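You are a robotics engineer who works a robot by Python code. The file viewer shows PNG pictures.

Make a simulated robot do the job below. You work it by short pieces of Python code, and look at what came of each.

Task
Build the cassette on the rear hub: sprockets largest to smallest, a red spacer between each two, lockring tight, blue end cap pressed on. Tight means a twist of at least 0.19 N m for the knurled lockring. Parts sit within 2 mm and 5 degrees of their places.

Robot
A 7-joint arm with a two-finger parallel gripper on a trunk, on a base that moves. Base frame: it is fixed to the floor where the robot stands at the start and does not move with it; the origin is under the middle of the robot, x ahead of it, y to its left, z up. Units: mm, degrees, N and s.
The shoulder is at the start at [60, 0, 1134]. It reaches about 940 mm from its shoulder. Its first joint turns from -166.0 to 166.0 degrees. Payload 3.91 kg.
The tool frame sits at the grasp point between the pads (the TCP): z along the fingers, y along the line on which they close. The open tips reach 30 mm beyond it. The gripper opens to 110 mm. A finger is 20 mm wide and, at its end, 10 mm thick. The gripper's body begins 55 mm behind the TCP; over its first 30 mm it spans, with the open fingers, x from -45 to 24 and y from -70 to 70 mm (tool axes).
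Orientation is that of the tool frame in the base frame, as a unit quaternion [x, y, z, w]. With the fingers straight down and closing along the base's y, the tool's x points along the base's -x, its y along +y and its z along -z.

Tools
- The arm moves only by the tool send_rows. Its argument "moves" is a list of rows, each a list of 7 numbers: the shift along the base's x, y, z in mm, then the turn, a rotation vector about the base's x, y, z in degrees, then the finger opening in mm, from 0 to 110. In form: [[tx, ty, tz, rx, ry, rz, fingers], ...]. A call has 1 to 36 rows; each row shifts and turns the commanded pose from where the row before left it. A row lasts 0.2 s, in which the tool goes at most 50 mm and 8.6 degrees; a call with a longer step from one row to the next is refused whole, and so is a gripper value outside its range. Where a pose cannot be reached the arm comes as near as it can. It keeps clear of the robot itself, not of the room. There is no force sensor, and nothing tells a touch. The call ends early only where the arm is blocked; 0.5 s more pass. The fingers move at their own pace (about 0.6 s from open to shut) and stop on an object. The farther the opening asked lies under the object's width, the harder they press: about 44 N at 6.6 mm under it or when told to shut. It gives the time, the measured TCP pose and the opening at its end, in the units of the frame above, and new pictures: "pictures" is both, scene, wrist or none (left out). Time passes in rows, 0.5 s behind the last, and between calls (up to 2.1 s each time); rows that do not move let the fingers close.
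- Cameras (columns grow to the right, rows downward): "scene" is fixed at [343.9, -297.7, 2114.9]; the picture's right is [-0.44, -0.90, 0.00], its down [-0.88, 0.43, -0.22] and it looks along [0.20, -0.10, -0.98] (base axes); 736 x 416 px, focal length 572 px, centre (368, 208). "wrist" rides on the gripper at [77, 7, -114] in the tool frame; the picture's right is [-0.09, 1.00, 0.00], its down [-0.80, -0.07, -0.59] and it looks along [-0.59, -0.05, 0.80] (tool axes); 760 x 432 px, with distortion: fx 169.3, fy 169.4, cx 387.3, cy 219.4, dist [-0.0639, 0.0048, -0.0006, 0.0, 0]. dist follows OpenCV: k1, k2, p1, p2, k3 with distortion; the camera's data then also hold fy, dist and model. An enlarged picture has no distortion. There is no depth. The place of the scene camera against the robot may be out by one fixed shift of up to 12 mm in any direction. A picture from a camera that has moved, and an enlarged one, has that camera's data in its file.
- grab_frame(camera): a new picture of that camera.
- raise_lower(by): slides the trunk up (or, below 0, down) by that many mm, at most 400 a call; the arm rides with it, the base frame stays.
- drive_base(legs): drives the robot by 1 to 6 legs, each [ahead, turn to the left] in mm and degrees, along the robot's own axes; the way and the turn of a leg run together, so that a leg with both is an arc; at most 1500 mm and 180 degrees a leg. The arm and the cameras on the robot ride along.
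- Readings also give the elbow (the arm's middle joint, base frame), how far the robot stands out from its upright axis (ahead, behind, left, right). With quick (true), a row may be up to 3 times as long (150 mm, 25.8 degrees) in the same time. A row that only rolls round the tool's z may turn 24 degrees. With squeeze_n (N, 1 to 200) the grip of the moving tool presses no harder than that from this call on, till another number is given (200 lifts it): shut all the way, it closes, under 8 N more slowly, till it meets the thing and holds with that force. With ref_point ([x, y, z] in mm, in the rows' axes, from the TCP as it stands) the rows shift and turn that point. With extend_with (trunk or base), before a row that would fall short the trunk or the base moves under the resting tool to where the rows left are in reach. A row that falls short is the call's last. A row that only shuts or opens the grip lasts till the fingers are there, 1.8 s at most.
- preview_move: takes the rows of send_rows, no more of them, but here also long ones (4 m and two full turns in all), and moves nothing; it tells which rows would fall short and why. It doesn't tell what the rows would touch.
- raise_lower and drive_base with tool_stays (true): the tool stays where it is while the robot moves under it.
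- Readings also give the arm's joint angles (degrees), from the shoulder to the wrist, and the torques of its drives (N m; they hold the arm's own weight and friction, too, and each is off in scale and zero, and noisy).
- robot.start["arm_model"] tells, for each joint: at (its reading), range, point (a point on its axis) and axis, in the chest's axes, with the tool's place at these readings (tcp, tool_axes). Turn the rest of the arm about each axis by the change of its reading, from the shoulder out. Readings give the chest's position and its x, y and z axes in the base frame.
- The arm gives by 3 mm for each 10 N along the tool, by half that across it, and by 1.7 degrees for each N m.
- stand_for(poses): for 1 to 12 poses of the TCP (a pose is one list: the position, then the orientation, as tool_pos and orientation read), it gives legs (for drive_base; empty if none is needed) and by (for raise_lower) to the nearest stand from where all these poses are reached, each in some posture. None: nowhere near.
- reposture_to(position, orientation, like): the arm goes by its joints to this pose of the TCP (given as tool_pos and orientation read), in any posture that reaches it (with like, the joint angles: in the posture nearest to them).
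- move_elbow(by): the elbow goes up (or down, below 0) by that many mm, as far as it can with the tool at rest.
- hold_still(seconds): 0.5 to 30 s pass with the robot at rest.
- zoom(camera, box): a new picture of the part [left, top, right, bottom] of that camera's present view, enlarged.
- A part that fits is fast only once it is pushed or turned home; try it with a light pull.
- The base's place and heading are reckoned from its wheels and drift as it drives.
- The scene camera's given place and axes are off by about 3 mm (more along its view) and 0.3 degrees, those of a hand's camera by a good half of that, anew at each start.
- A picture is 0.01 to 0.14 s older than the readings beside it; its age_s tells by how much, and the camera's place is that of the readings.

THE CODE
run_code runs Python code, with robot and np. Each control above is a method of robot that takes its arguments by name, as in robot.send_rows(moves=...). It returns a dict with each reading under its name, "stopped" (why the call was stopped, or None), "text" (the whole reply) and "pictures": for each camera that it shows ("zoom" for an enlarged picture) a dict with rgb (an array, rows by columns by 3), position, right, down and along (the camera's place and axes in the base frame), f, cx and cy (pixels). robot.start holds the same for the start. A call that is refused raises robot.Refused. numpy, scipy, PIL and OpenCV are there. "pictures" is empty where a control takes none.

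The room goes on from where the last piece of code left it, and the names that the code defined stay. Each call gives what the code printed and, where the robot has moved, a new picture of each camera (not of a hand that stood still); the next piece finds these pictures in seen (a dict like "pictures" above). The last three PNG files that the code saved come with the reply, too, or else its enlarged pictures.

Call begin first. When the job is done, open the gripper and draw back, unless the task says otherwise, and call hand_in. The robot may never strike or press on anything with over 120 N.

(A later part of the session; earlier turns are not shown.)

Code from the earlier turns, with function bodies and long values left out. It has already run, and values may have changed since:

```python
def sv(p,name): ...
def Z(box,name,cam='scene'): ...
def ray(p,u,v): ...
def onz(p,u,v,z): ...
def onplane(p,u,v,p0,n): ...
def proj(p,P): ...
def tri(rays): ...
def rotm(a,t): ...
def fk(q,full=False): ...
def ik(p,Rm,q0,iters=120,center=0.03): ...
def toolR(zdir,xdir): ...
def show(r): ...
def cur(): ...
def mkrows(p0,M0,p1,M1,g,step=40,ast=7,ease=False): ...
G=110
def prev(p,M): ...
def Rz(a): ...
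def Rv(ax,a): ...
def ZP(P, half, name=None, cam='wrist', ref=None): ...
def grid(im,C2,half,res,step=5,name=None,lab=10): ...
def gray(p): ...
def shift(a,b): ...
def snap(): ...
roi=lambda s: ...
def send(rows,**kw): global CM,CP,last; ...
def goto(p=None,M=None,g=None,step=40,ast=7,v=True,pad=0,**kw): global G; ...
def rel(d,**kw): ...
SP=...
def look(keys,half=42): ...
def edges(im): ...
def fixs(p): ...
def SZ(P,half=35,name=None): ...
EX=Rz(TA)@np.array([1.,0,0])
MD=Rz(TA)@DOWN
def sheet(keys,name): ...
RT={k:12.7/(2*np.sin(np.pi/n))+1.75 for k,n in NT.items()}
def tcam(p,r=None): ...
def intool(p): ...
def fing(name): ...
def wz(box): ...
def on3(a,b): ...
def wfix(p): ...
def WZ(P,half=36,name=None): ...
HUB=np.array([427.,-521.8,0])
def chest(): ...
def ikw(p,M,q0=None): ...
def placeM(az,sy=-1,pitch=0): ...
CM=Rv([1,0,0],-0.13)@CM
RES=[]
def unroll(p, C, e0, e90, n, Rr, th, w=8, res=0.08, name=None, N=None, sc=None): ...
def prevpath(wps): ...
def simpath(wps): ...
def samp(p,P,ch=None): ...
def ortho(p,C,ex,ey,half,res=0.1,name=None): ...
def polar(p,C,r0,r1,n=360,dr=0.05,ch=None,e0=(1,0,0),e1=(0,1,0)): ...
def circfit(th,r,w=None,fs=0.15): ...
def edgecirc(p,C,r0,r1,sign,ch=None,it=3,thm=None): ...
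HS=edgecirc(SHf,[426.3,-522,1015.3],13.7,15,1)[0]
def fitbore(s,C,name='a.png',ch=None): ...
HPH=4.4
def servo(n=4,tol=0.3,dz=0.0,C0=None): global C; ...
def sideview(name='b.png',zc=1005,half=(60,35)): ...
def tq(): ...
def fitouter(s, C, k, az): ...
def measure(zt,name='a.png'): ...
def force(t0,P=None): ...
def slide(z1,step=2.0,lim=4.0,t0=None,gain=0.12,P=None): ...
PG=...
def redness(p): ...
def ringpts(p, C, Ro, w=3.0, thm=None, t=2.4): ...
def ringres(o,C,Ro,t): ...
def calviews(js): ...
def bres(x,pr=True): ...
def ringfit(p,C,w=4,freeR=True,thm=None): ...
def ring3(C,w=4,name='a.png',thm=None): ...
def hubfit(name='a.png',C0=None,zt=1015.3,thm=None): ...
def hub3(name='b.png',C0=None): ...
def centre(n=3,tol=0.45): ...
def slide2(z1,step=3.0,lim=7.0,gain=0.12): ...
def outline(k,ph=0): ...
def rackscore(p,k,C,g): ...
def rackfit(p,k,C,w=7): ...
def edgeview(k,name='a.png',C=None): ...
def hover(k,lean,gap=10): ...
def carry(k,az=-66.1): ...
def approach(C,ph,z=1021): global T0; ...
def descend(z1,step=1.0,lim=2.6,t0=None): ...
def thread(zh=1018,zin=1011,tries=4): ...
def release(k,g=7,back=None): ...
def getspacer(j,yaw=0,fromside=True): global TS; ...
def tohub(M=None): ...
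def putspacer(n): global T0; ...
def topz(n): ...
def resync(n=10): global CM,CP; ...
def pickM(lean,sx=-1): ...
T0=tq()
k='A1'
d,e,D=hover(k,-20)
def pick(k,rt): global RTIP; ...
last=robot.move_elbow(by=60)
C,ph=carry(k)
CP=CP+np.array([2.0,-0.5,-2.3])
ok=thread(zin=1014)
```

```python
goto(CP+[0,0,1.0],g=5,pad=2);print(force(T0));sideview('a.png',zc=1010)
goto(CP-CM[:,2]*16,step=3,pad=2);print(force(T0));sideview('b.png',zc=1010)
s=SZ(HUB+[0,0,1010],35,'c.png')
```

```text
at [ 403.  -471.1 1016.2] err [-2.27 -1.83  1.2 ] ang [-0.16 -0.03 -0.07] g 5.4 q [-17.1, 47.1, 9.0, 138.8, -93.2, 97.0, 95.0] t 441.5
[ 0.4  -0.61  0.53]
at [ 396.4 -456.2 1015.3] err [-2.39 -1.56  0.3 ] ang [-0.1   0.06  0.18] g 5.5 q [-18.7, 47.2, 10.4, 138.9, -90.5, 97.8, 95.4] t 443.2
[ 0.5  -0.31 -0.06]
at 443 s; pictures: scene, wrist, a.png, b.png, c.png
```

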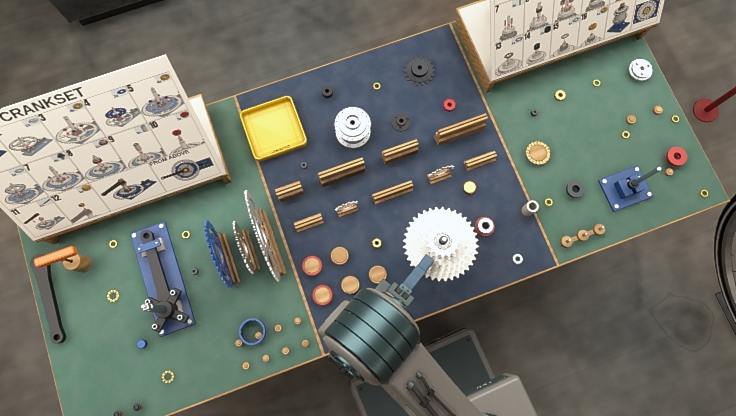

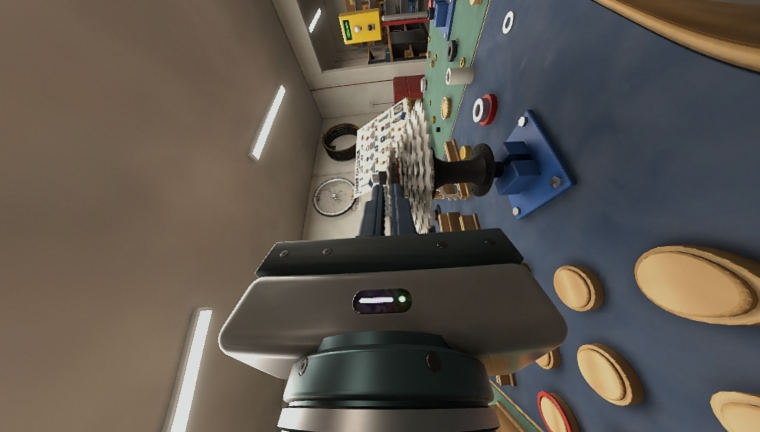

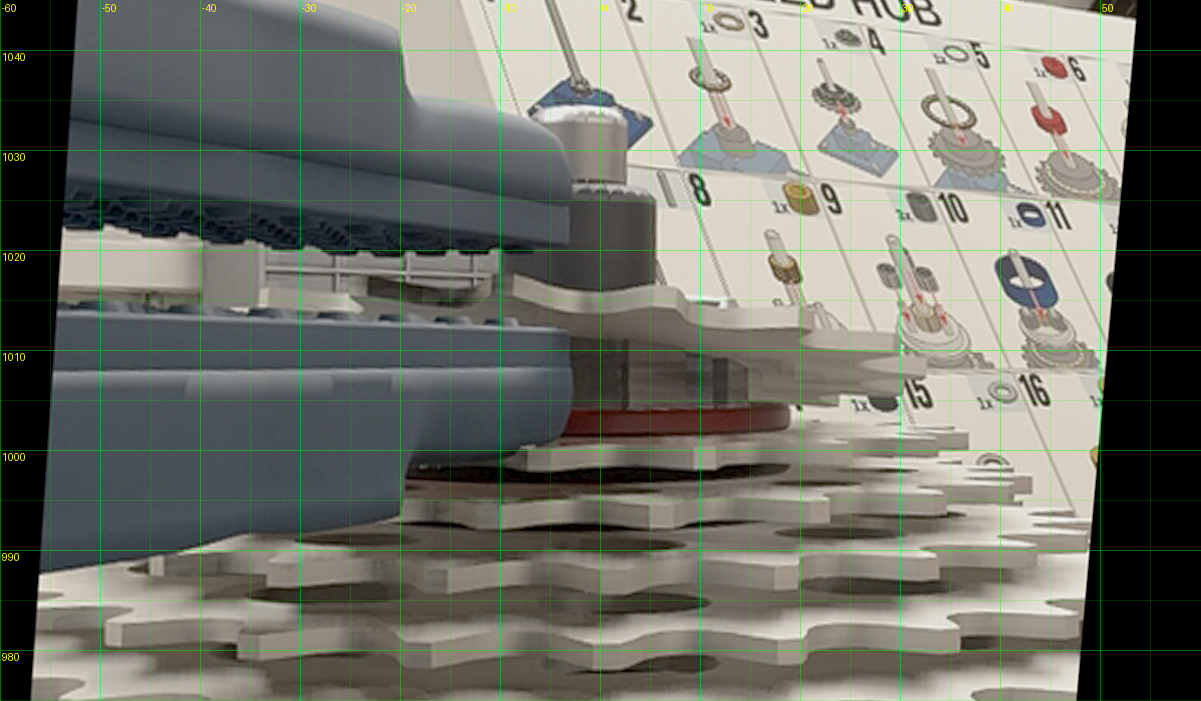

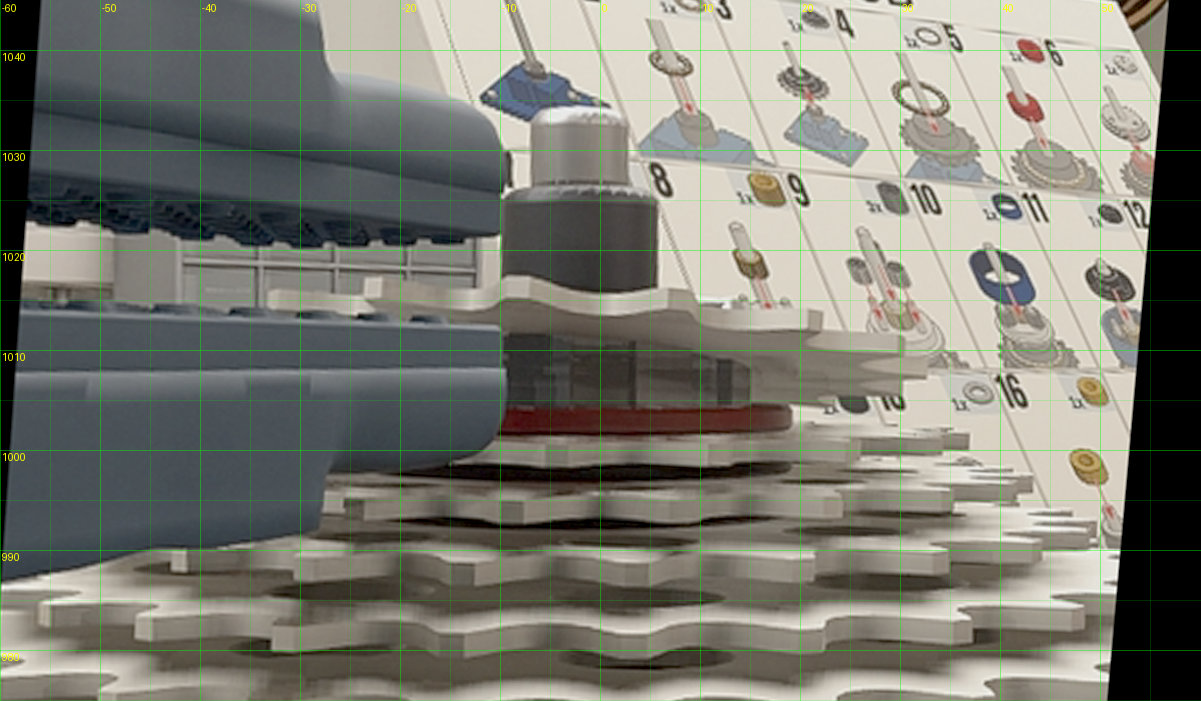

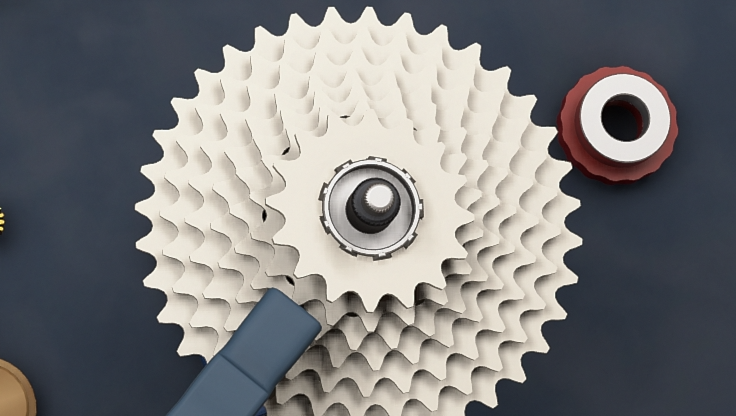

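```python
def nudge(up,adv,zmin):
    global T0
    goto(g=0,v=False);rel([0,0,up],v=False)
    goto(CP+CM[:,2]*adv,step=8,pad=2);T0=tq();i=0
    while CP[2]>zmin+0.6:
        rel(np.array([0,0,-1.2])-CM[:,2]*(0.25 if i>2 else 0),v=False);F=force(T0);print(round(CP[2],1),F);i+=1
        if F[2]>3:break
    sideview('a.png',zc=1010)
nudge(16,15,1020)
```

```text
at [ 402.6 -469.6 1032.7] err [-2.26 -1.24  1.7 ] ang [-0.1   0.06  0.02] g 0.0 q [-17.2, 44.0, 9.1, 139.8, -92.9, 96.6, 93.0] t 445.3
1029.8 [ 0.2  -0.48 -0.15]
1028.6 [-0.19  0.26 -0.4 ]
1027.4 [-0.2   0.26 -0.33]
1026.2 [ 0.16 -0.42 -0.14]
1025.0 [ 0.02 -0.07 -0.17]
1023.8 [-0.25  0.78 -0.38]
1022.6 [ 0.2  -0.05 -0.39]
1021.4 [-0.1   0.27 -0.31]
1020.2 [-0.82  0.76  0.39]
at 450 s; pictures: scene, wrist, a.png
```

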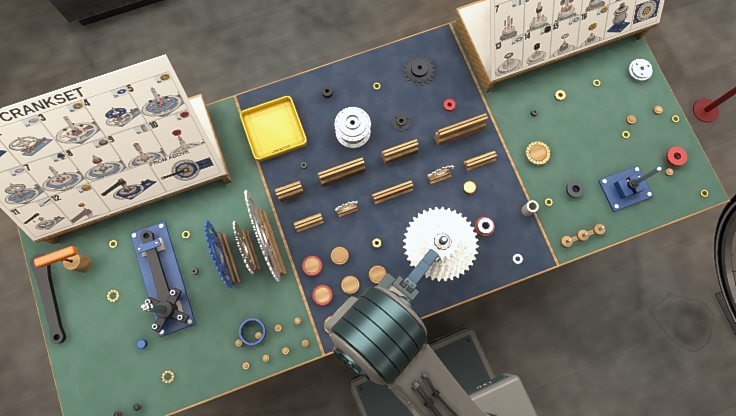

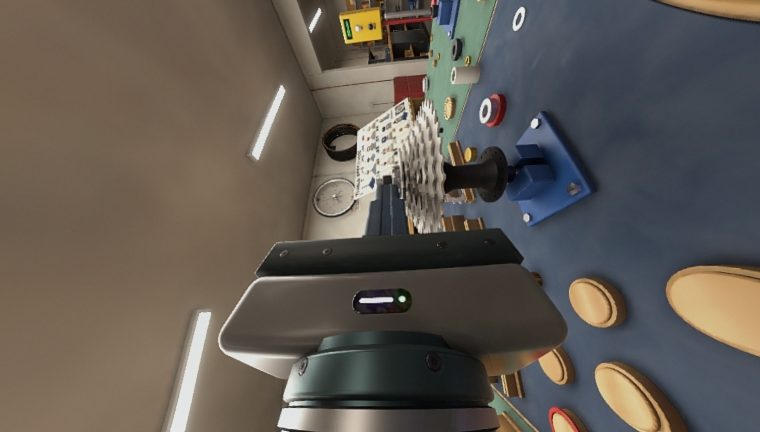

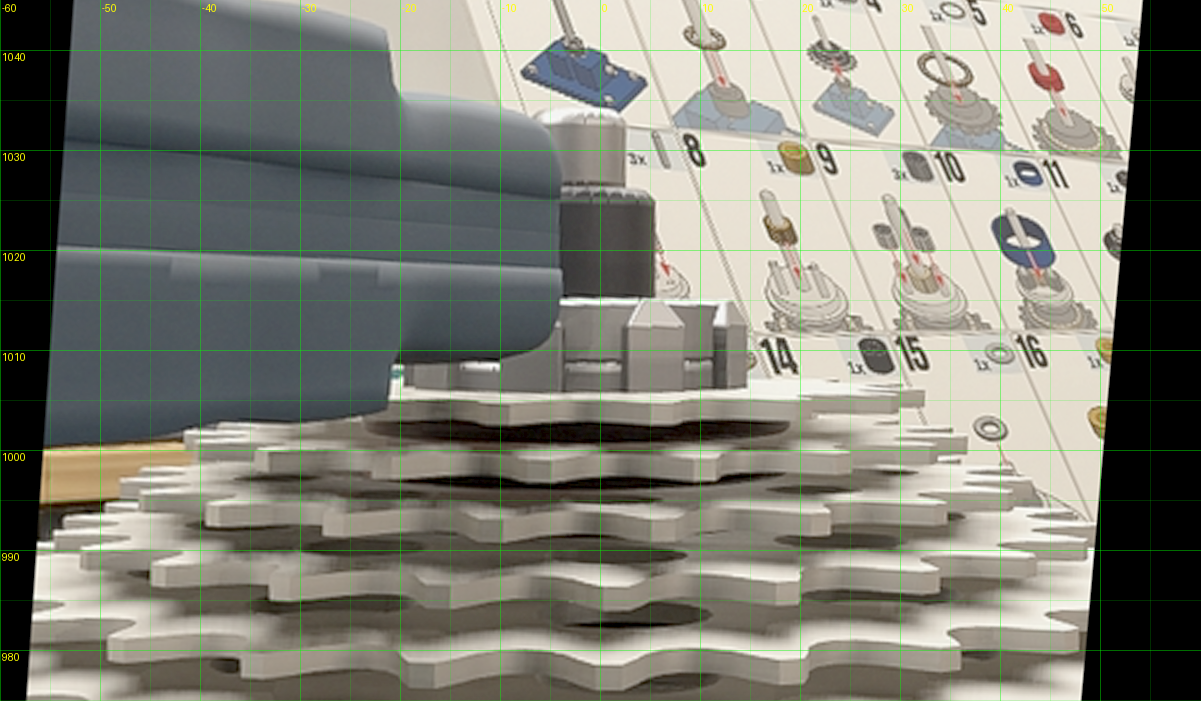

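```python
def topz(n):return 981.2+4.28*(n-1)
CP=CP+np.array([-1.5,-0.8,0.3]);RES.clear()
goto(CP-CM[:,2]*15+[0,0,30],v=False)
getspacer(3,yaw=85);P=tohub()
print(np.median(np.array(RES[-5:]),0))
```

```text
at [ 455.9 -262.9  905.7] err [1.59 0.05 0.7 ] ang [-0.18 -0.15 -0.25] g 52.7 q [-1.0, 40.2, 25.0, 118.2, -34.9, 28.8, -30.5] t 457.3
ring [ 453.39 -262.97  860.3 ] R 21.40 (z by size 859.5) n 148 res 0.014
 in tool [-0.19  0.88 45.47] world [ 453.48 -262.61  859.53]
ring [ 453.95 -262.61  859.53] R 21.43 (z by size 859.1) n 131 res 0.032
 in tool [-0.33 -0.48 27.45] world [ 454.02 -262.37  859.08]
ring [ 454.27 -262.26  859.08] R 21.51 (z by size 859.1) n 132 res 0.035
 in tool [-0.18 -0.32 26.06] world [ 454.26 -262.3   859.15]
at [ 453.5 -263.2  884.9] err [-0.41 -0.78 -0.31] ang [-0.34 -0.13 -0.25] g 41.9 q [-2.9, 42.5, 22.7, 118.1, -36.6, 26.3, -28.9] t 460.5
ring [ 454.2  -261.99  884.15] R 21.51 (z by size 884.2) n 125 res 0.035
 in tool [-0.42 -0.2  25.97] world [ 454.18 -262.04  884.24]
hub coarse [ 427.8 -520.6] in [ 428.1  -520.51] 14.22 0.023 out [ 428.08 -520.51] 15.46 0.055
 hub rel. held part [  1.04   1.17 -39.52]
at [ 428.3 -521.  1046.9] err [ 0.26 -0.67  0.23] ang [0.01 0.23 0.14] g 41.9 q [29.4, 17.7, 17.8, 121.0, -8.1, 42.7, -4.4] t 468.5
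hub coarse [ 427.4 -520.6] in [ 427.57 -520.62] 14.19 0.011 out [ 427.61 -520.59] 15.35 0.109
 hub rel. held part [-0.4  -0.13 -6.31]
[-0.4  -0.48  0.23 -0.34 -0.13 -0.25]
at 469 s; pictures: scene, wrist, a.png, b.png
```

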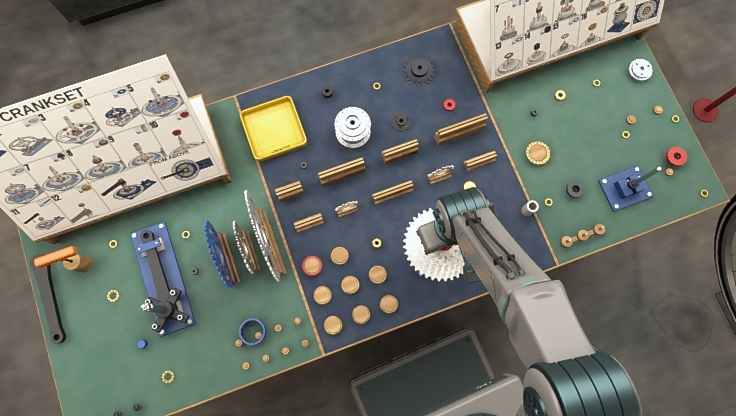

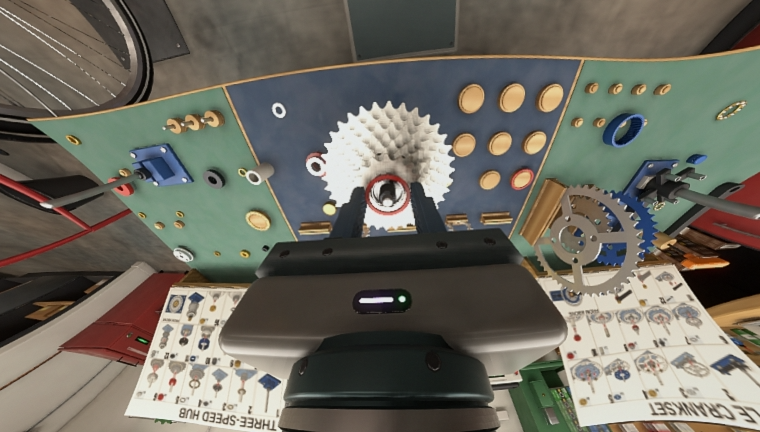

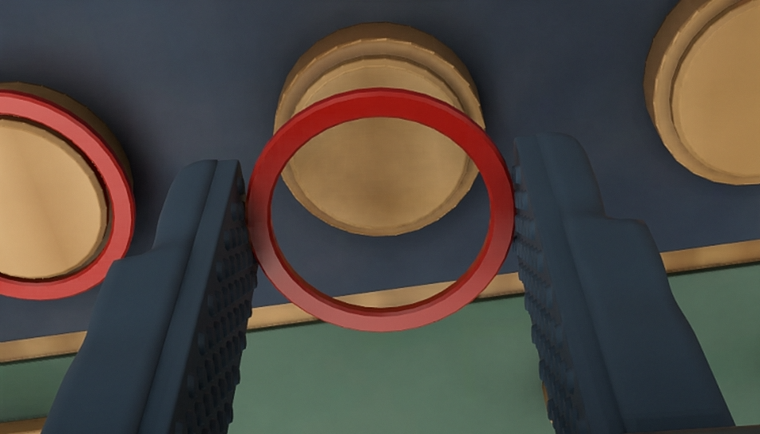

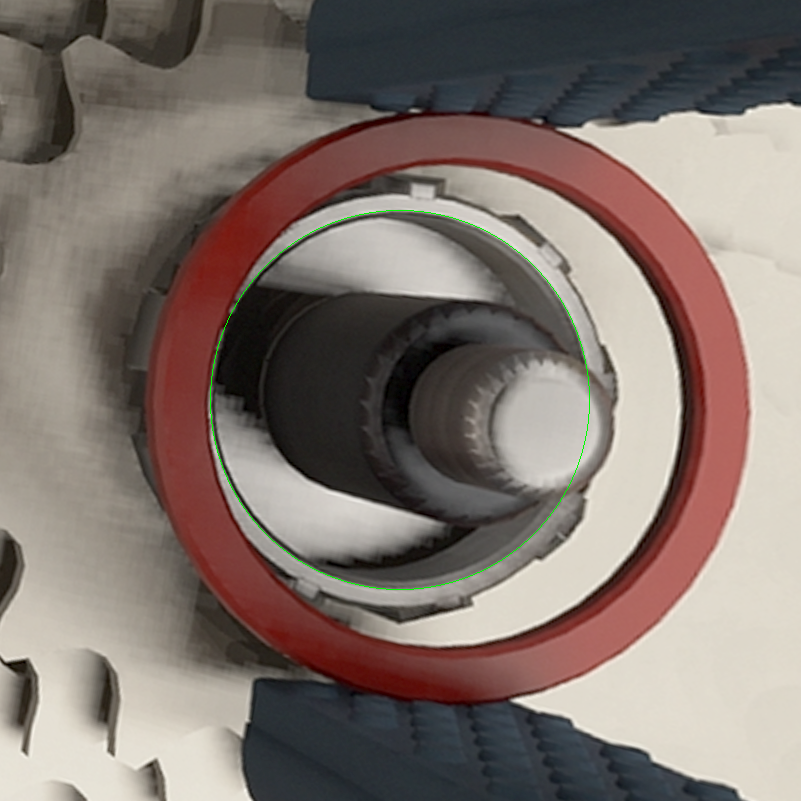

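```python
putspacer(7)
if G==50:
    k='B4';d,e,D=hover(k,20)
```

```text
z 1044.7 [-0.94 -0.07  0.53] F [ 0.1   0.06 -0.61]
z 1042.7 [-1.45 -0.48 -0.07] F [0.08 0.12 0.4 ]
z 1040.7 [ 0.64 -0.49 -0.07] F [ 0.16 -0.11 -0.63]
z 1038.7 [-1.48  0.22  0.63] F [-0.77 -2.16  0.85]
z 1037.2 [ 0.51 -0.82  0.12] F [-1.48 -2.32  0.61]
True
at [ 426.8 -520.  1036.4] err [-1.19  0.58 -0.78] ang [-0.1   0.35 -0.32] g 49.8 q [28.7, 18.7, 17.3, 121.4, -8.7, 41.3, -3.2] t 472.0
at [ 427.6 -520.7 1086.2] err [-0.39 -0.12  1.2 ] ang [-0.1   0.35 -0.32] g 49.8 q [29.8, 13.6, 18.1, 118.7, -6.0, 48.8, -5.8] t 473.1
at [ 578.5 -595.1  954.8] err [-0.91 -1.58  0.17] ang [ 0.09 -0.23 -0.07] g 29.7 q [23.5, 46.6, 20.4, 91.9, -46.5, 51.2, -64.0] t 478.3
view dir [ 0.    0.04 -1.  ] right [0.09 0.99 0.04] D 200.2
at 478 s; pictures: scene, wrist, b.png, c.png, a.png
```

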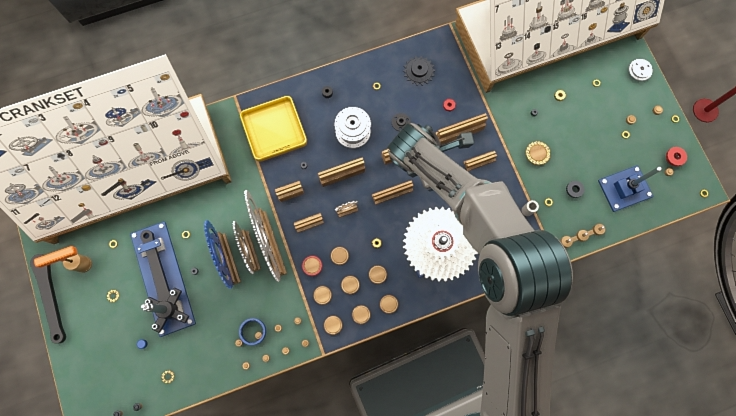

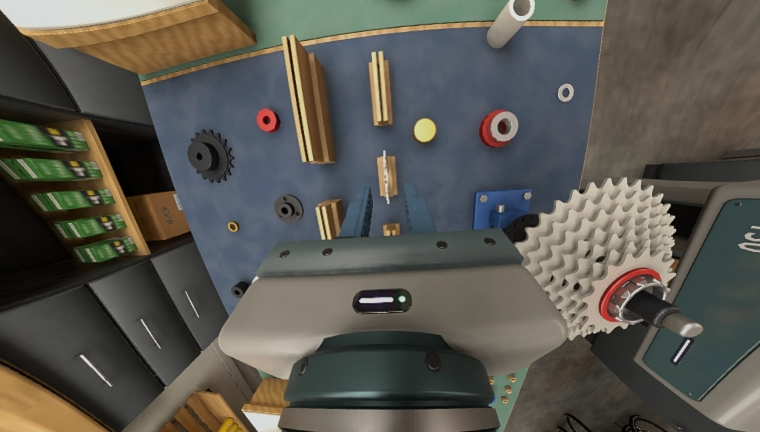

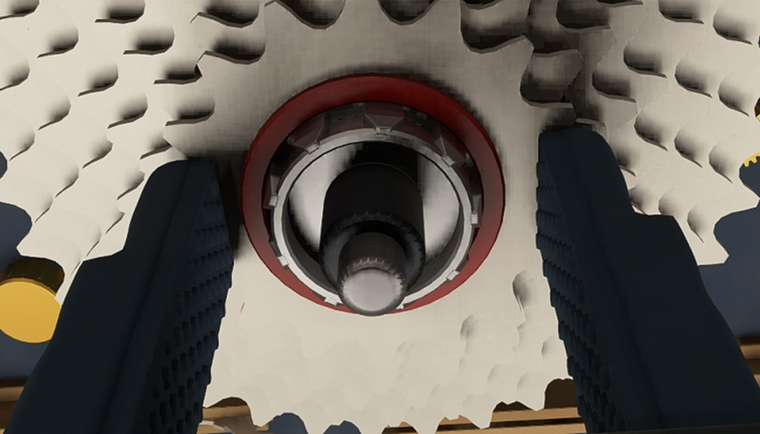

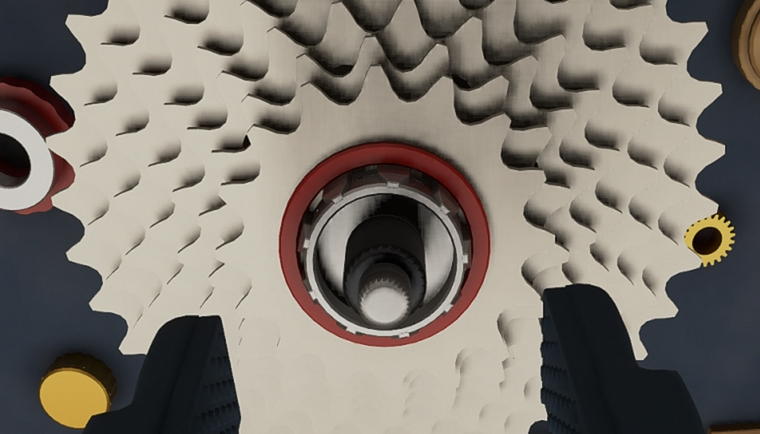

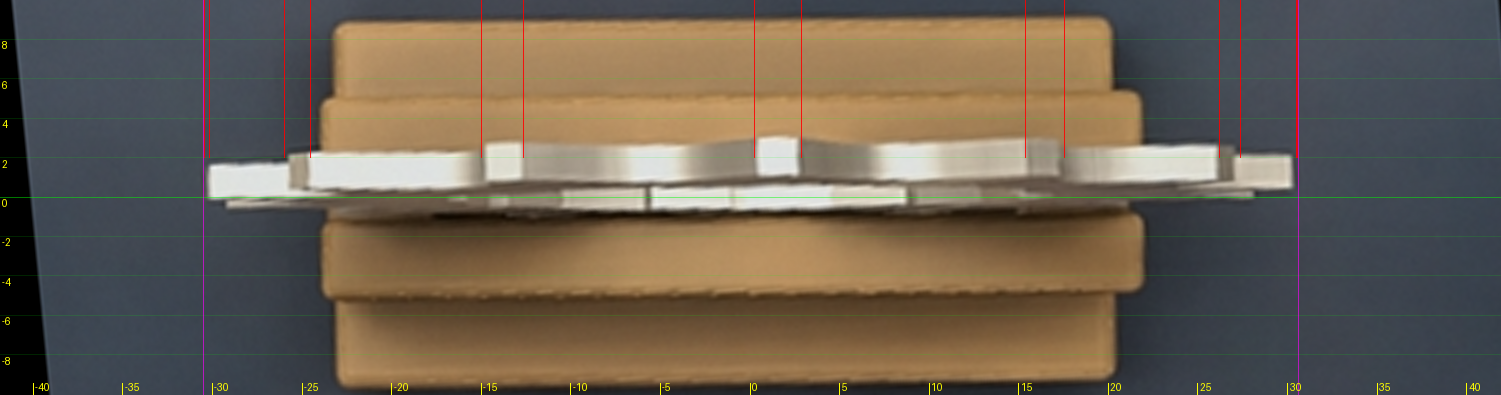

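```python
SP[k]=SP[k]+1.7*EX
rel(1.7*EX,v=False)
pick(k,22.3)
C,ph=carry(k)
assert np.linalg.norm(C[:2]-HS[:2])<5 and abs(ph-HPH)<4
approach(C,ph,1025)
sideview(zc=1015);
```

```text
at [ 579.5 -600.7  937. ] err [-0.97 -0.9  -0.73] ang [ 0.25 -0.24 -0.07] g 29.7 q [24.1, 48.8, 20.5, 91.3, -48.3, 50.0, -63.0] t 479.6
at [ 580.4 -600.3  937.2] err [-0.07 -0.5  -0.53] ang [ 0.25 -0.24 -0.07] g 0.6 q [24.1, 48.8, 20.5, 91.3, -48.2, 50.1, -63.1] t 481.2
at [ 579.5 -601.2 1082.5] err [-0.97 -1.4  -0.09] ang [ 0.25 -0.24 -0.07] g 0.6 q [27.2, 36.6, 25.3, 87.0, -39.2, 63.7, -74.3] t 484.3
at [ 405.3 -474.2 1048.9] err [-0.51 -0.22 -1.1 ] ang [-0.2  -0.21  0.1 ] g 0.6 q [-9.9, 41.8, 16.0, 140.6, -95.0, 101.0, 90.2] t 491.3
bore [ 427.04 -523.48 1050.5 ] d [ 0.92 -1.47] groove phase 4.42 r 16.03 17.42 duty 0.16 res 0.050 n 332
at [ 403.3 -474.9 1025.5] err [-1.6  -2.39  0.5 ] ang [-0.32 -0.07  0.09] g 0.6 q [-14.0, 45.7, 11.6, 139.4, -94.3, 98.9, 93.8] t 492.4
bore [ 425.9  -522.92 1025.5 ] d [-0.22 -0.91] groove phase 4.56 r 16.04 17.38 duty 0.14 res 0.060 n 356
at 492 s; pictures: scene, wrist, c.png, a.png, b.png
```

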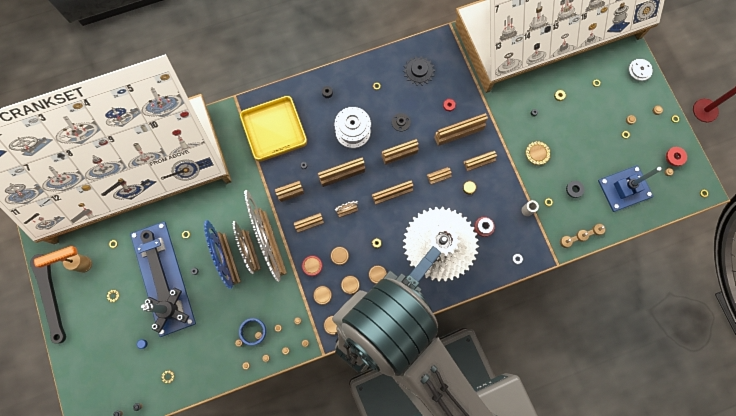

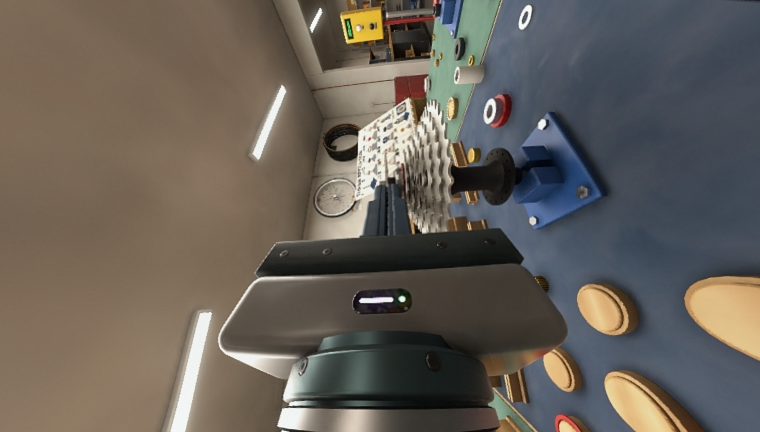

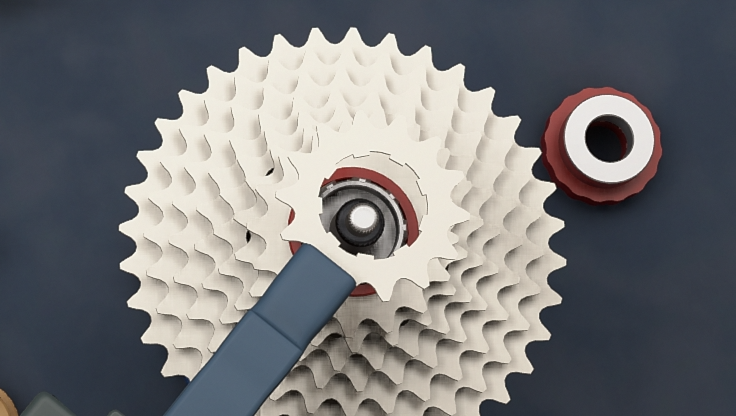

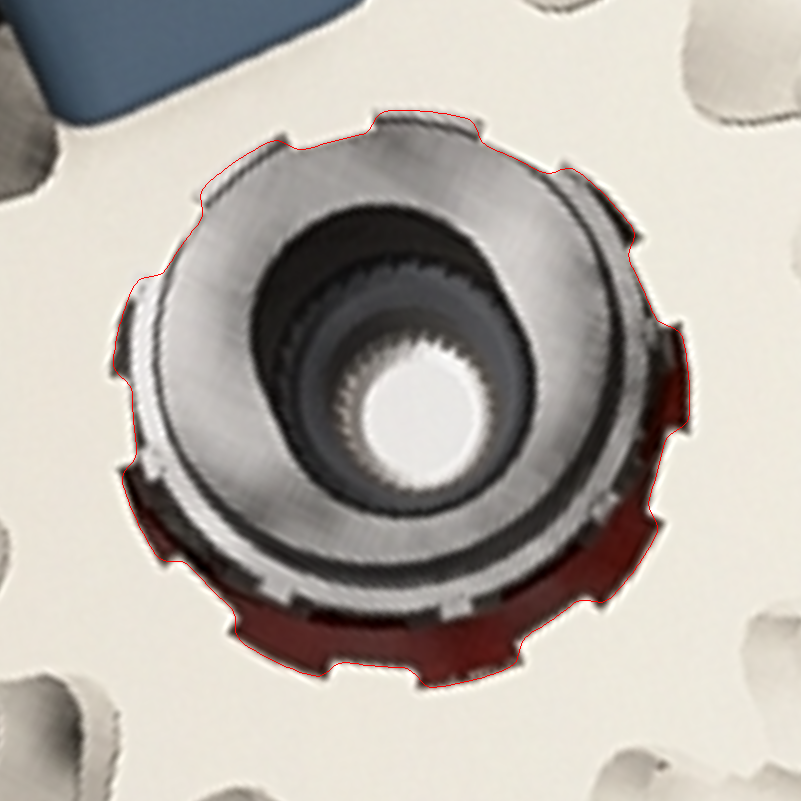

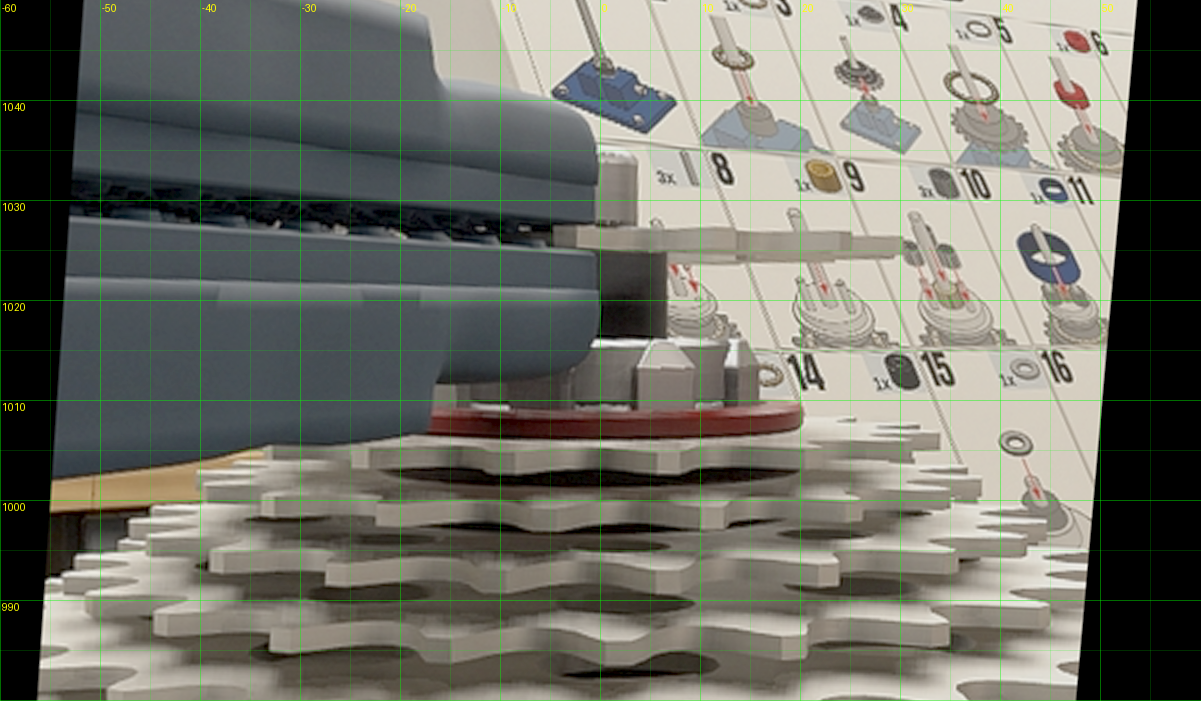

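```python
def centre_s(zt,over=0.3,n=6,tol=0.3):
    for i in range(n):
        C,ph=measure(zt);d=HS[:2]+over*CM[:2,2]-C[:2]
        if np.linalg.norm(d)<tol:break
        rel(np.r_[d*0.6,0],v=False,pad=1)
rel([0.2,0.6,-3],v=False,pad=1)
print(descend(1018.8,1.1,t0=T0))
centre_s(1018.8)
sideview(zc=1015);
```

```text
z 1020.9 [-1.3   0.31  0.  ] F [ 1.2  -1.04 -0.57]
z 1019.8 [-0.4  -0.29  0.1 ] F [ 0.76 -0.65 -0.53]
z 1018.8 [ 0.2  -0.89  0.5 ] F [ 0.39 -0.16 -0.1 ]
True
bore [ 426.54 -521.37 1018.8 ] d [0.41 0.64] groove phase 4.41 r 16.05 17.45 duty 0.20 res 0.043 n 319
bore [ 426.67 -521.44 1018.8 ] d [0.54 0.58] groove phase 4.59 r 16.05 17.44 duty 0.21 res 0.041 n 316
bore [ 426.25 -522.19 1018.8 ] d [ 0.12 -0.18] groove phase 4.50 r 16.04 17.44 duty 0.20 res 0.041 n 311
at 496 s; pictures: scene, wrist, a.png, b.png
```

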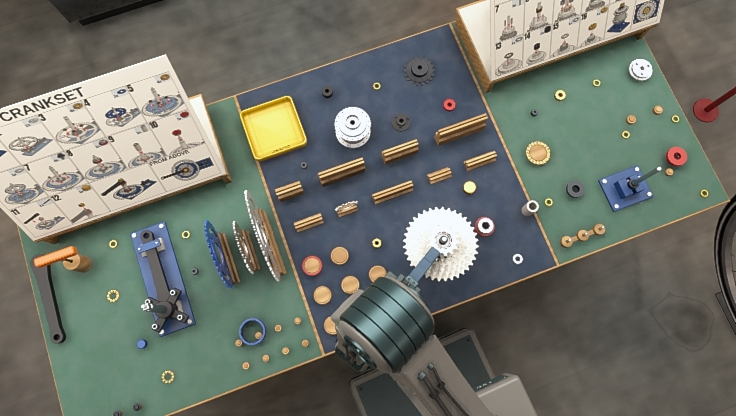

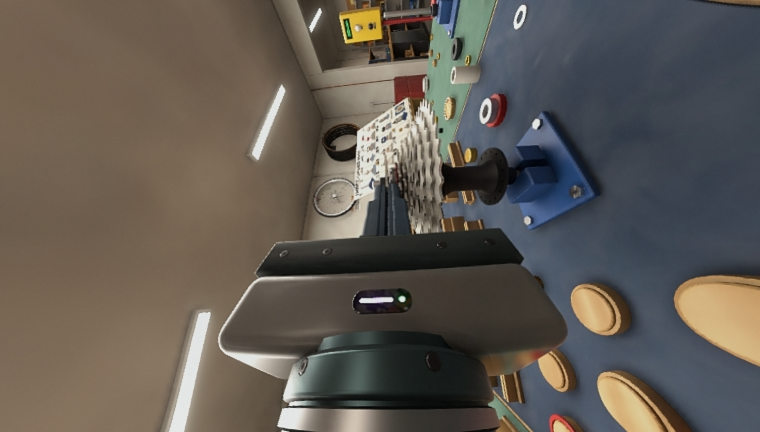

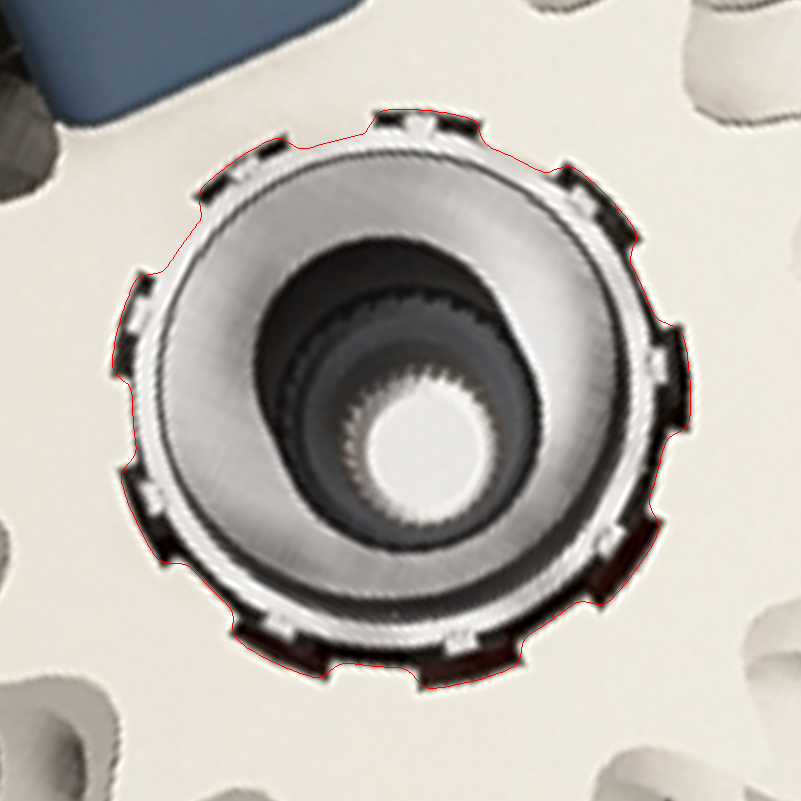

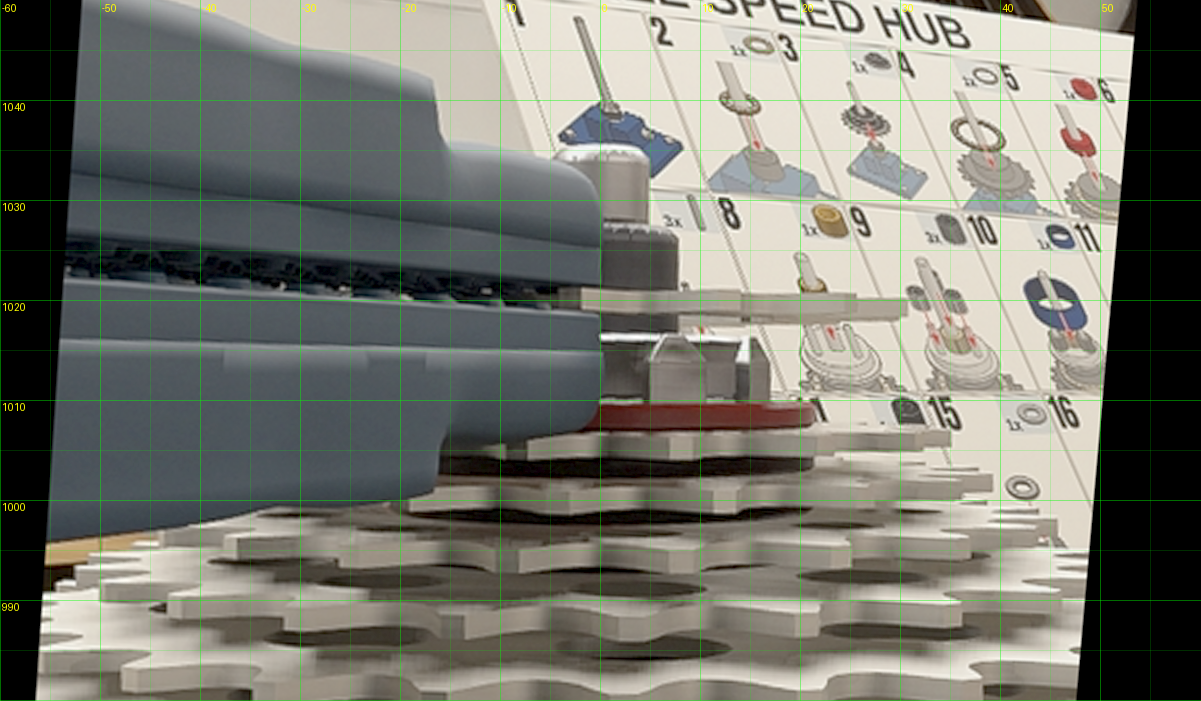

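```python
goto(g=4.5,pad=2);print(force(T0));sideview('a.png',zc=1015)
s=SZ(HUB+[0,0,1015],35);ortho(s,[HS[0],HS[1],1015.3],[1,0,0],[0,1,0],32,0.08,'c.png');
```

```text
at [ 404.3 -473.5 1019. ] err [-0.37 -0.53  0.2 ] ang [-0.27  0.11  0.1 ] g 3.3 q [-14.2, 46.9, 11.4, 139.1, -94.3, 99.0, 94.6] t 496.3
[ 1.22 -0.36  1.33]
at 496 s; pictures: scene, wrist, a.png, c.png
```

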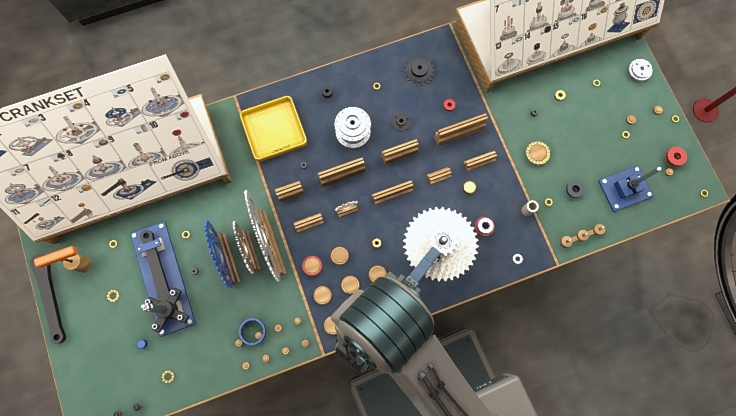

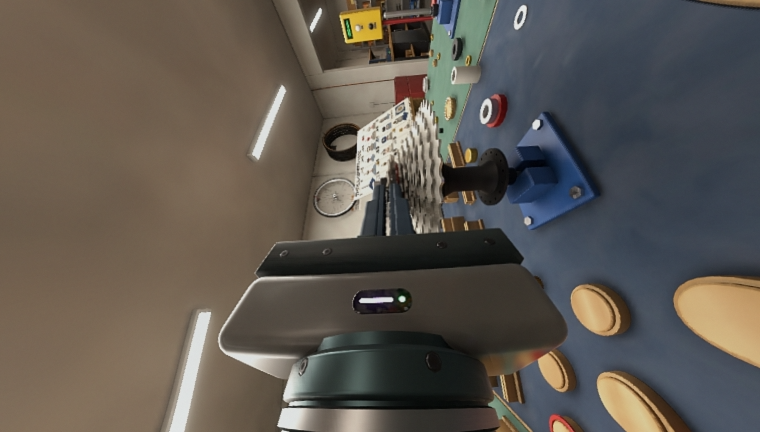

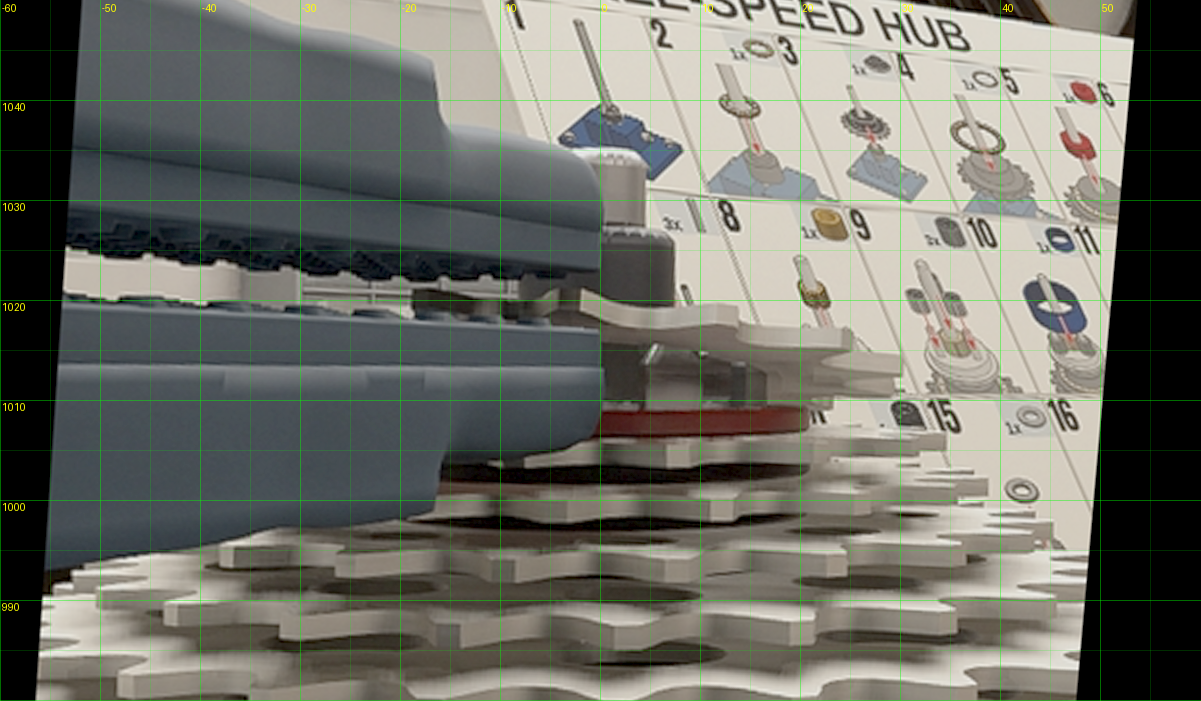

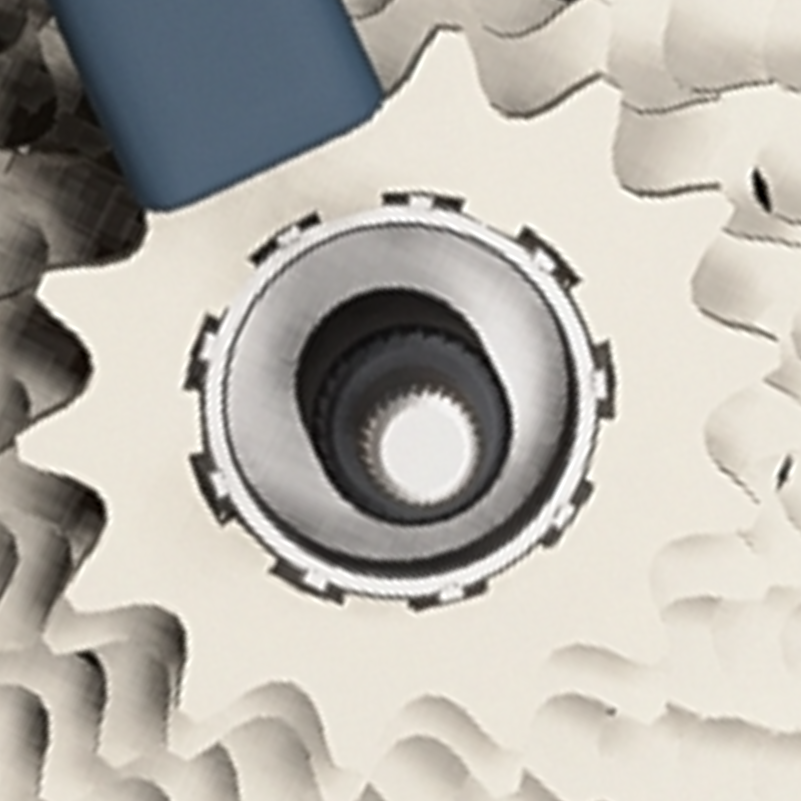

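```python
goto(CP-CM[:,2]*14+[0,0,0.4],step=2,pad=2);print(force(T0));sideview('a.png',zc=1015)
s=SZ(HUB+[0,0,1015],35);ortho(s,[HS[0],HS[1],1015.3],[1,0,0],[0,1,0],32,0.08,'c.png');
```

```text
at [ 398.8 -461.2 1018.9] err [-0.2  -1.02 -0.3 ] ang [-0.27  0.11  0.1 ] g 3.7 q [-15.6, 47.0, 12.6, 139.0, -92.0, 99.6, 94.9] t 498.4
[ 1.16 -1.11  0.07]
at 498 s; pictures: scene, wrist, a.png, c.png
```

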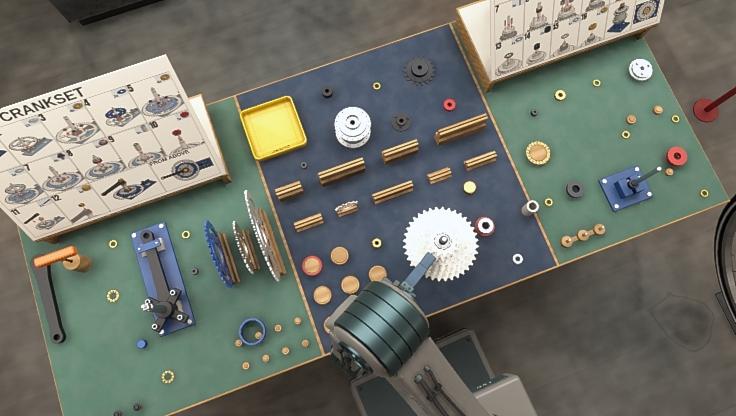

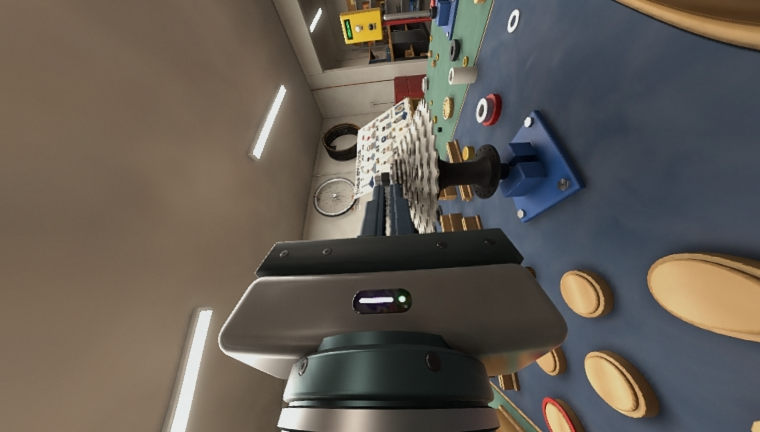

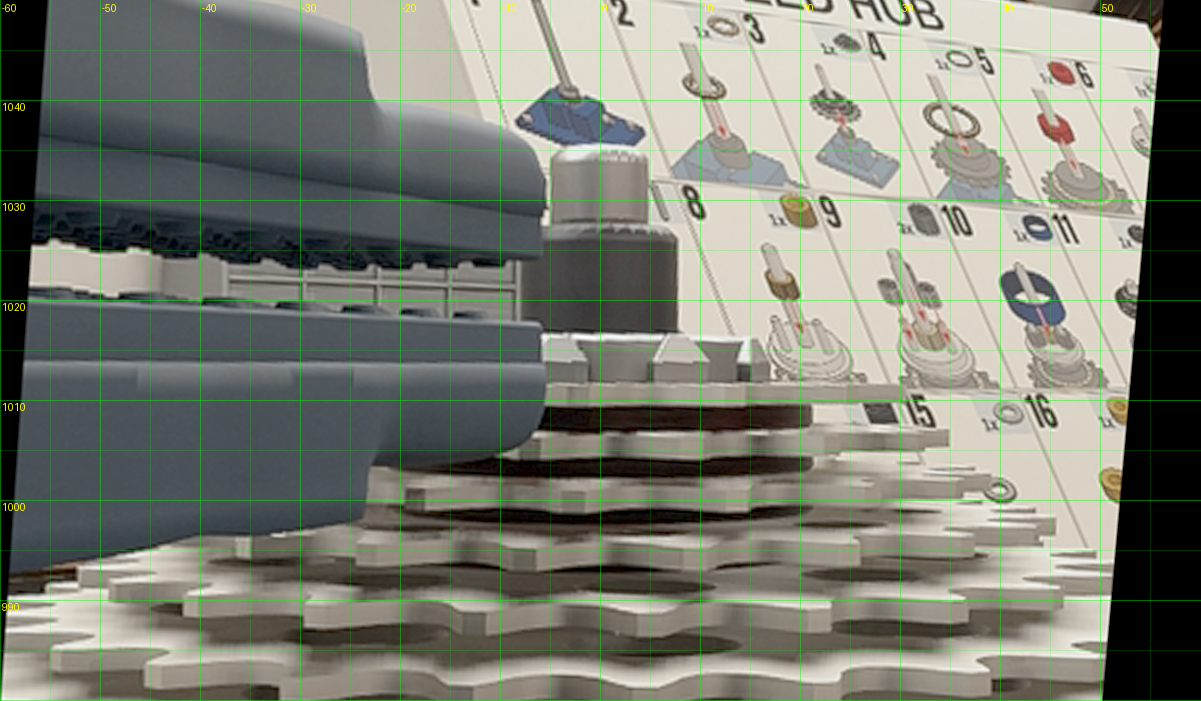

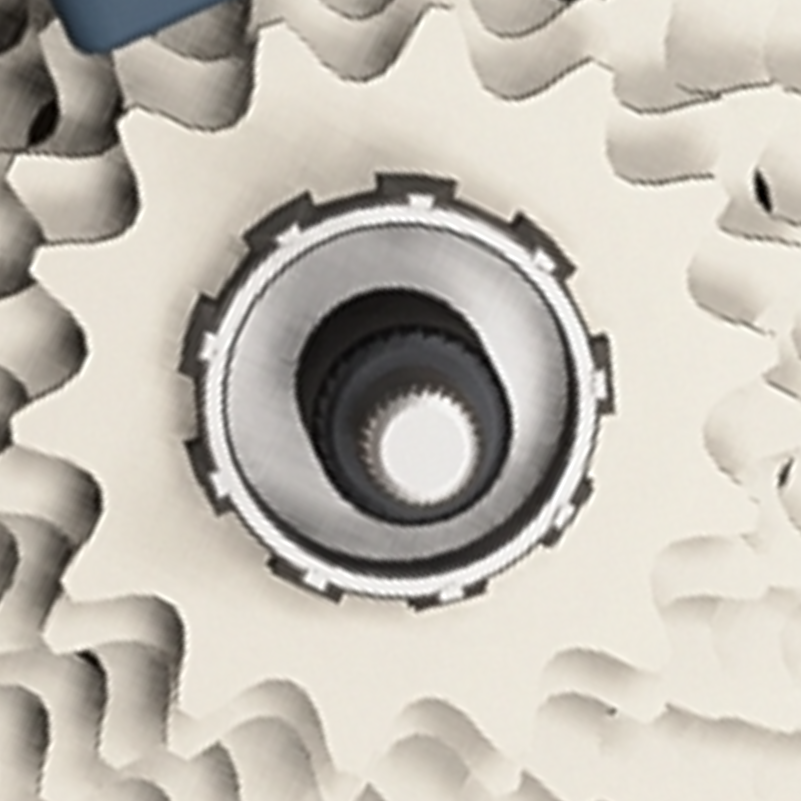

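```python
CP=CP+np.array([-0.5,-0.7,-0.4]);RES.clear()
goto(CP-CM[:,2]*12+[0,0,65],g=53,v=False)
M=Rz(85)@MD
goto([500,-300,1090],M,v=False)
goto([*PG[1][:2],1000],M,pad=1)
w=wfix(robot.grab_frame(camera='wrist')['pictures']['wrist'])
s=SZ([540,-240,1050],60,'a.png')
```

```text
at [ 522.6 -268.8  999.9] err [ 0.69  1.49 -0.1 ] ang [-0.16  0.01  0.07] g 53.1 q [8.5, 37.6, 36.2, 104.4, -29.3, 47.7, -40.6] t 504.2
at 504 s; pictures: scene, wrist, a.png
```

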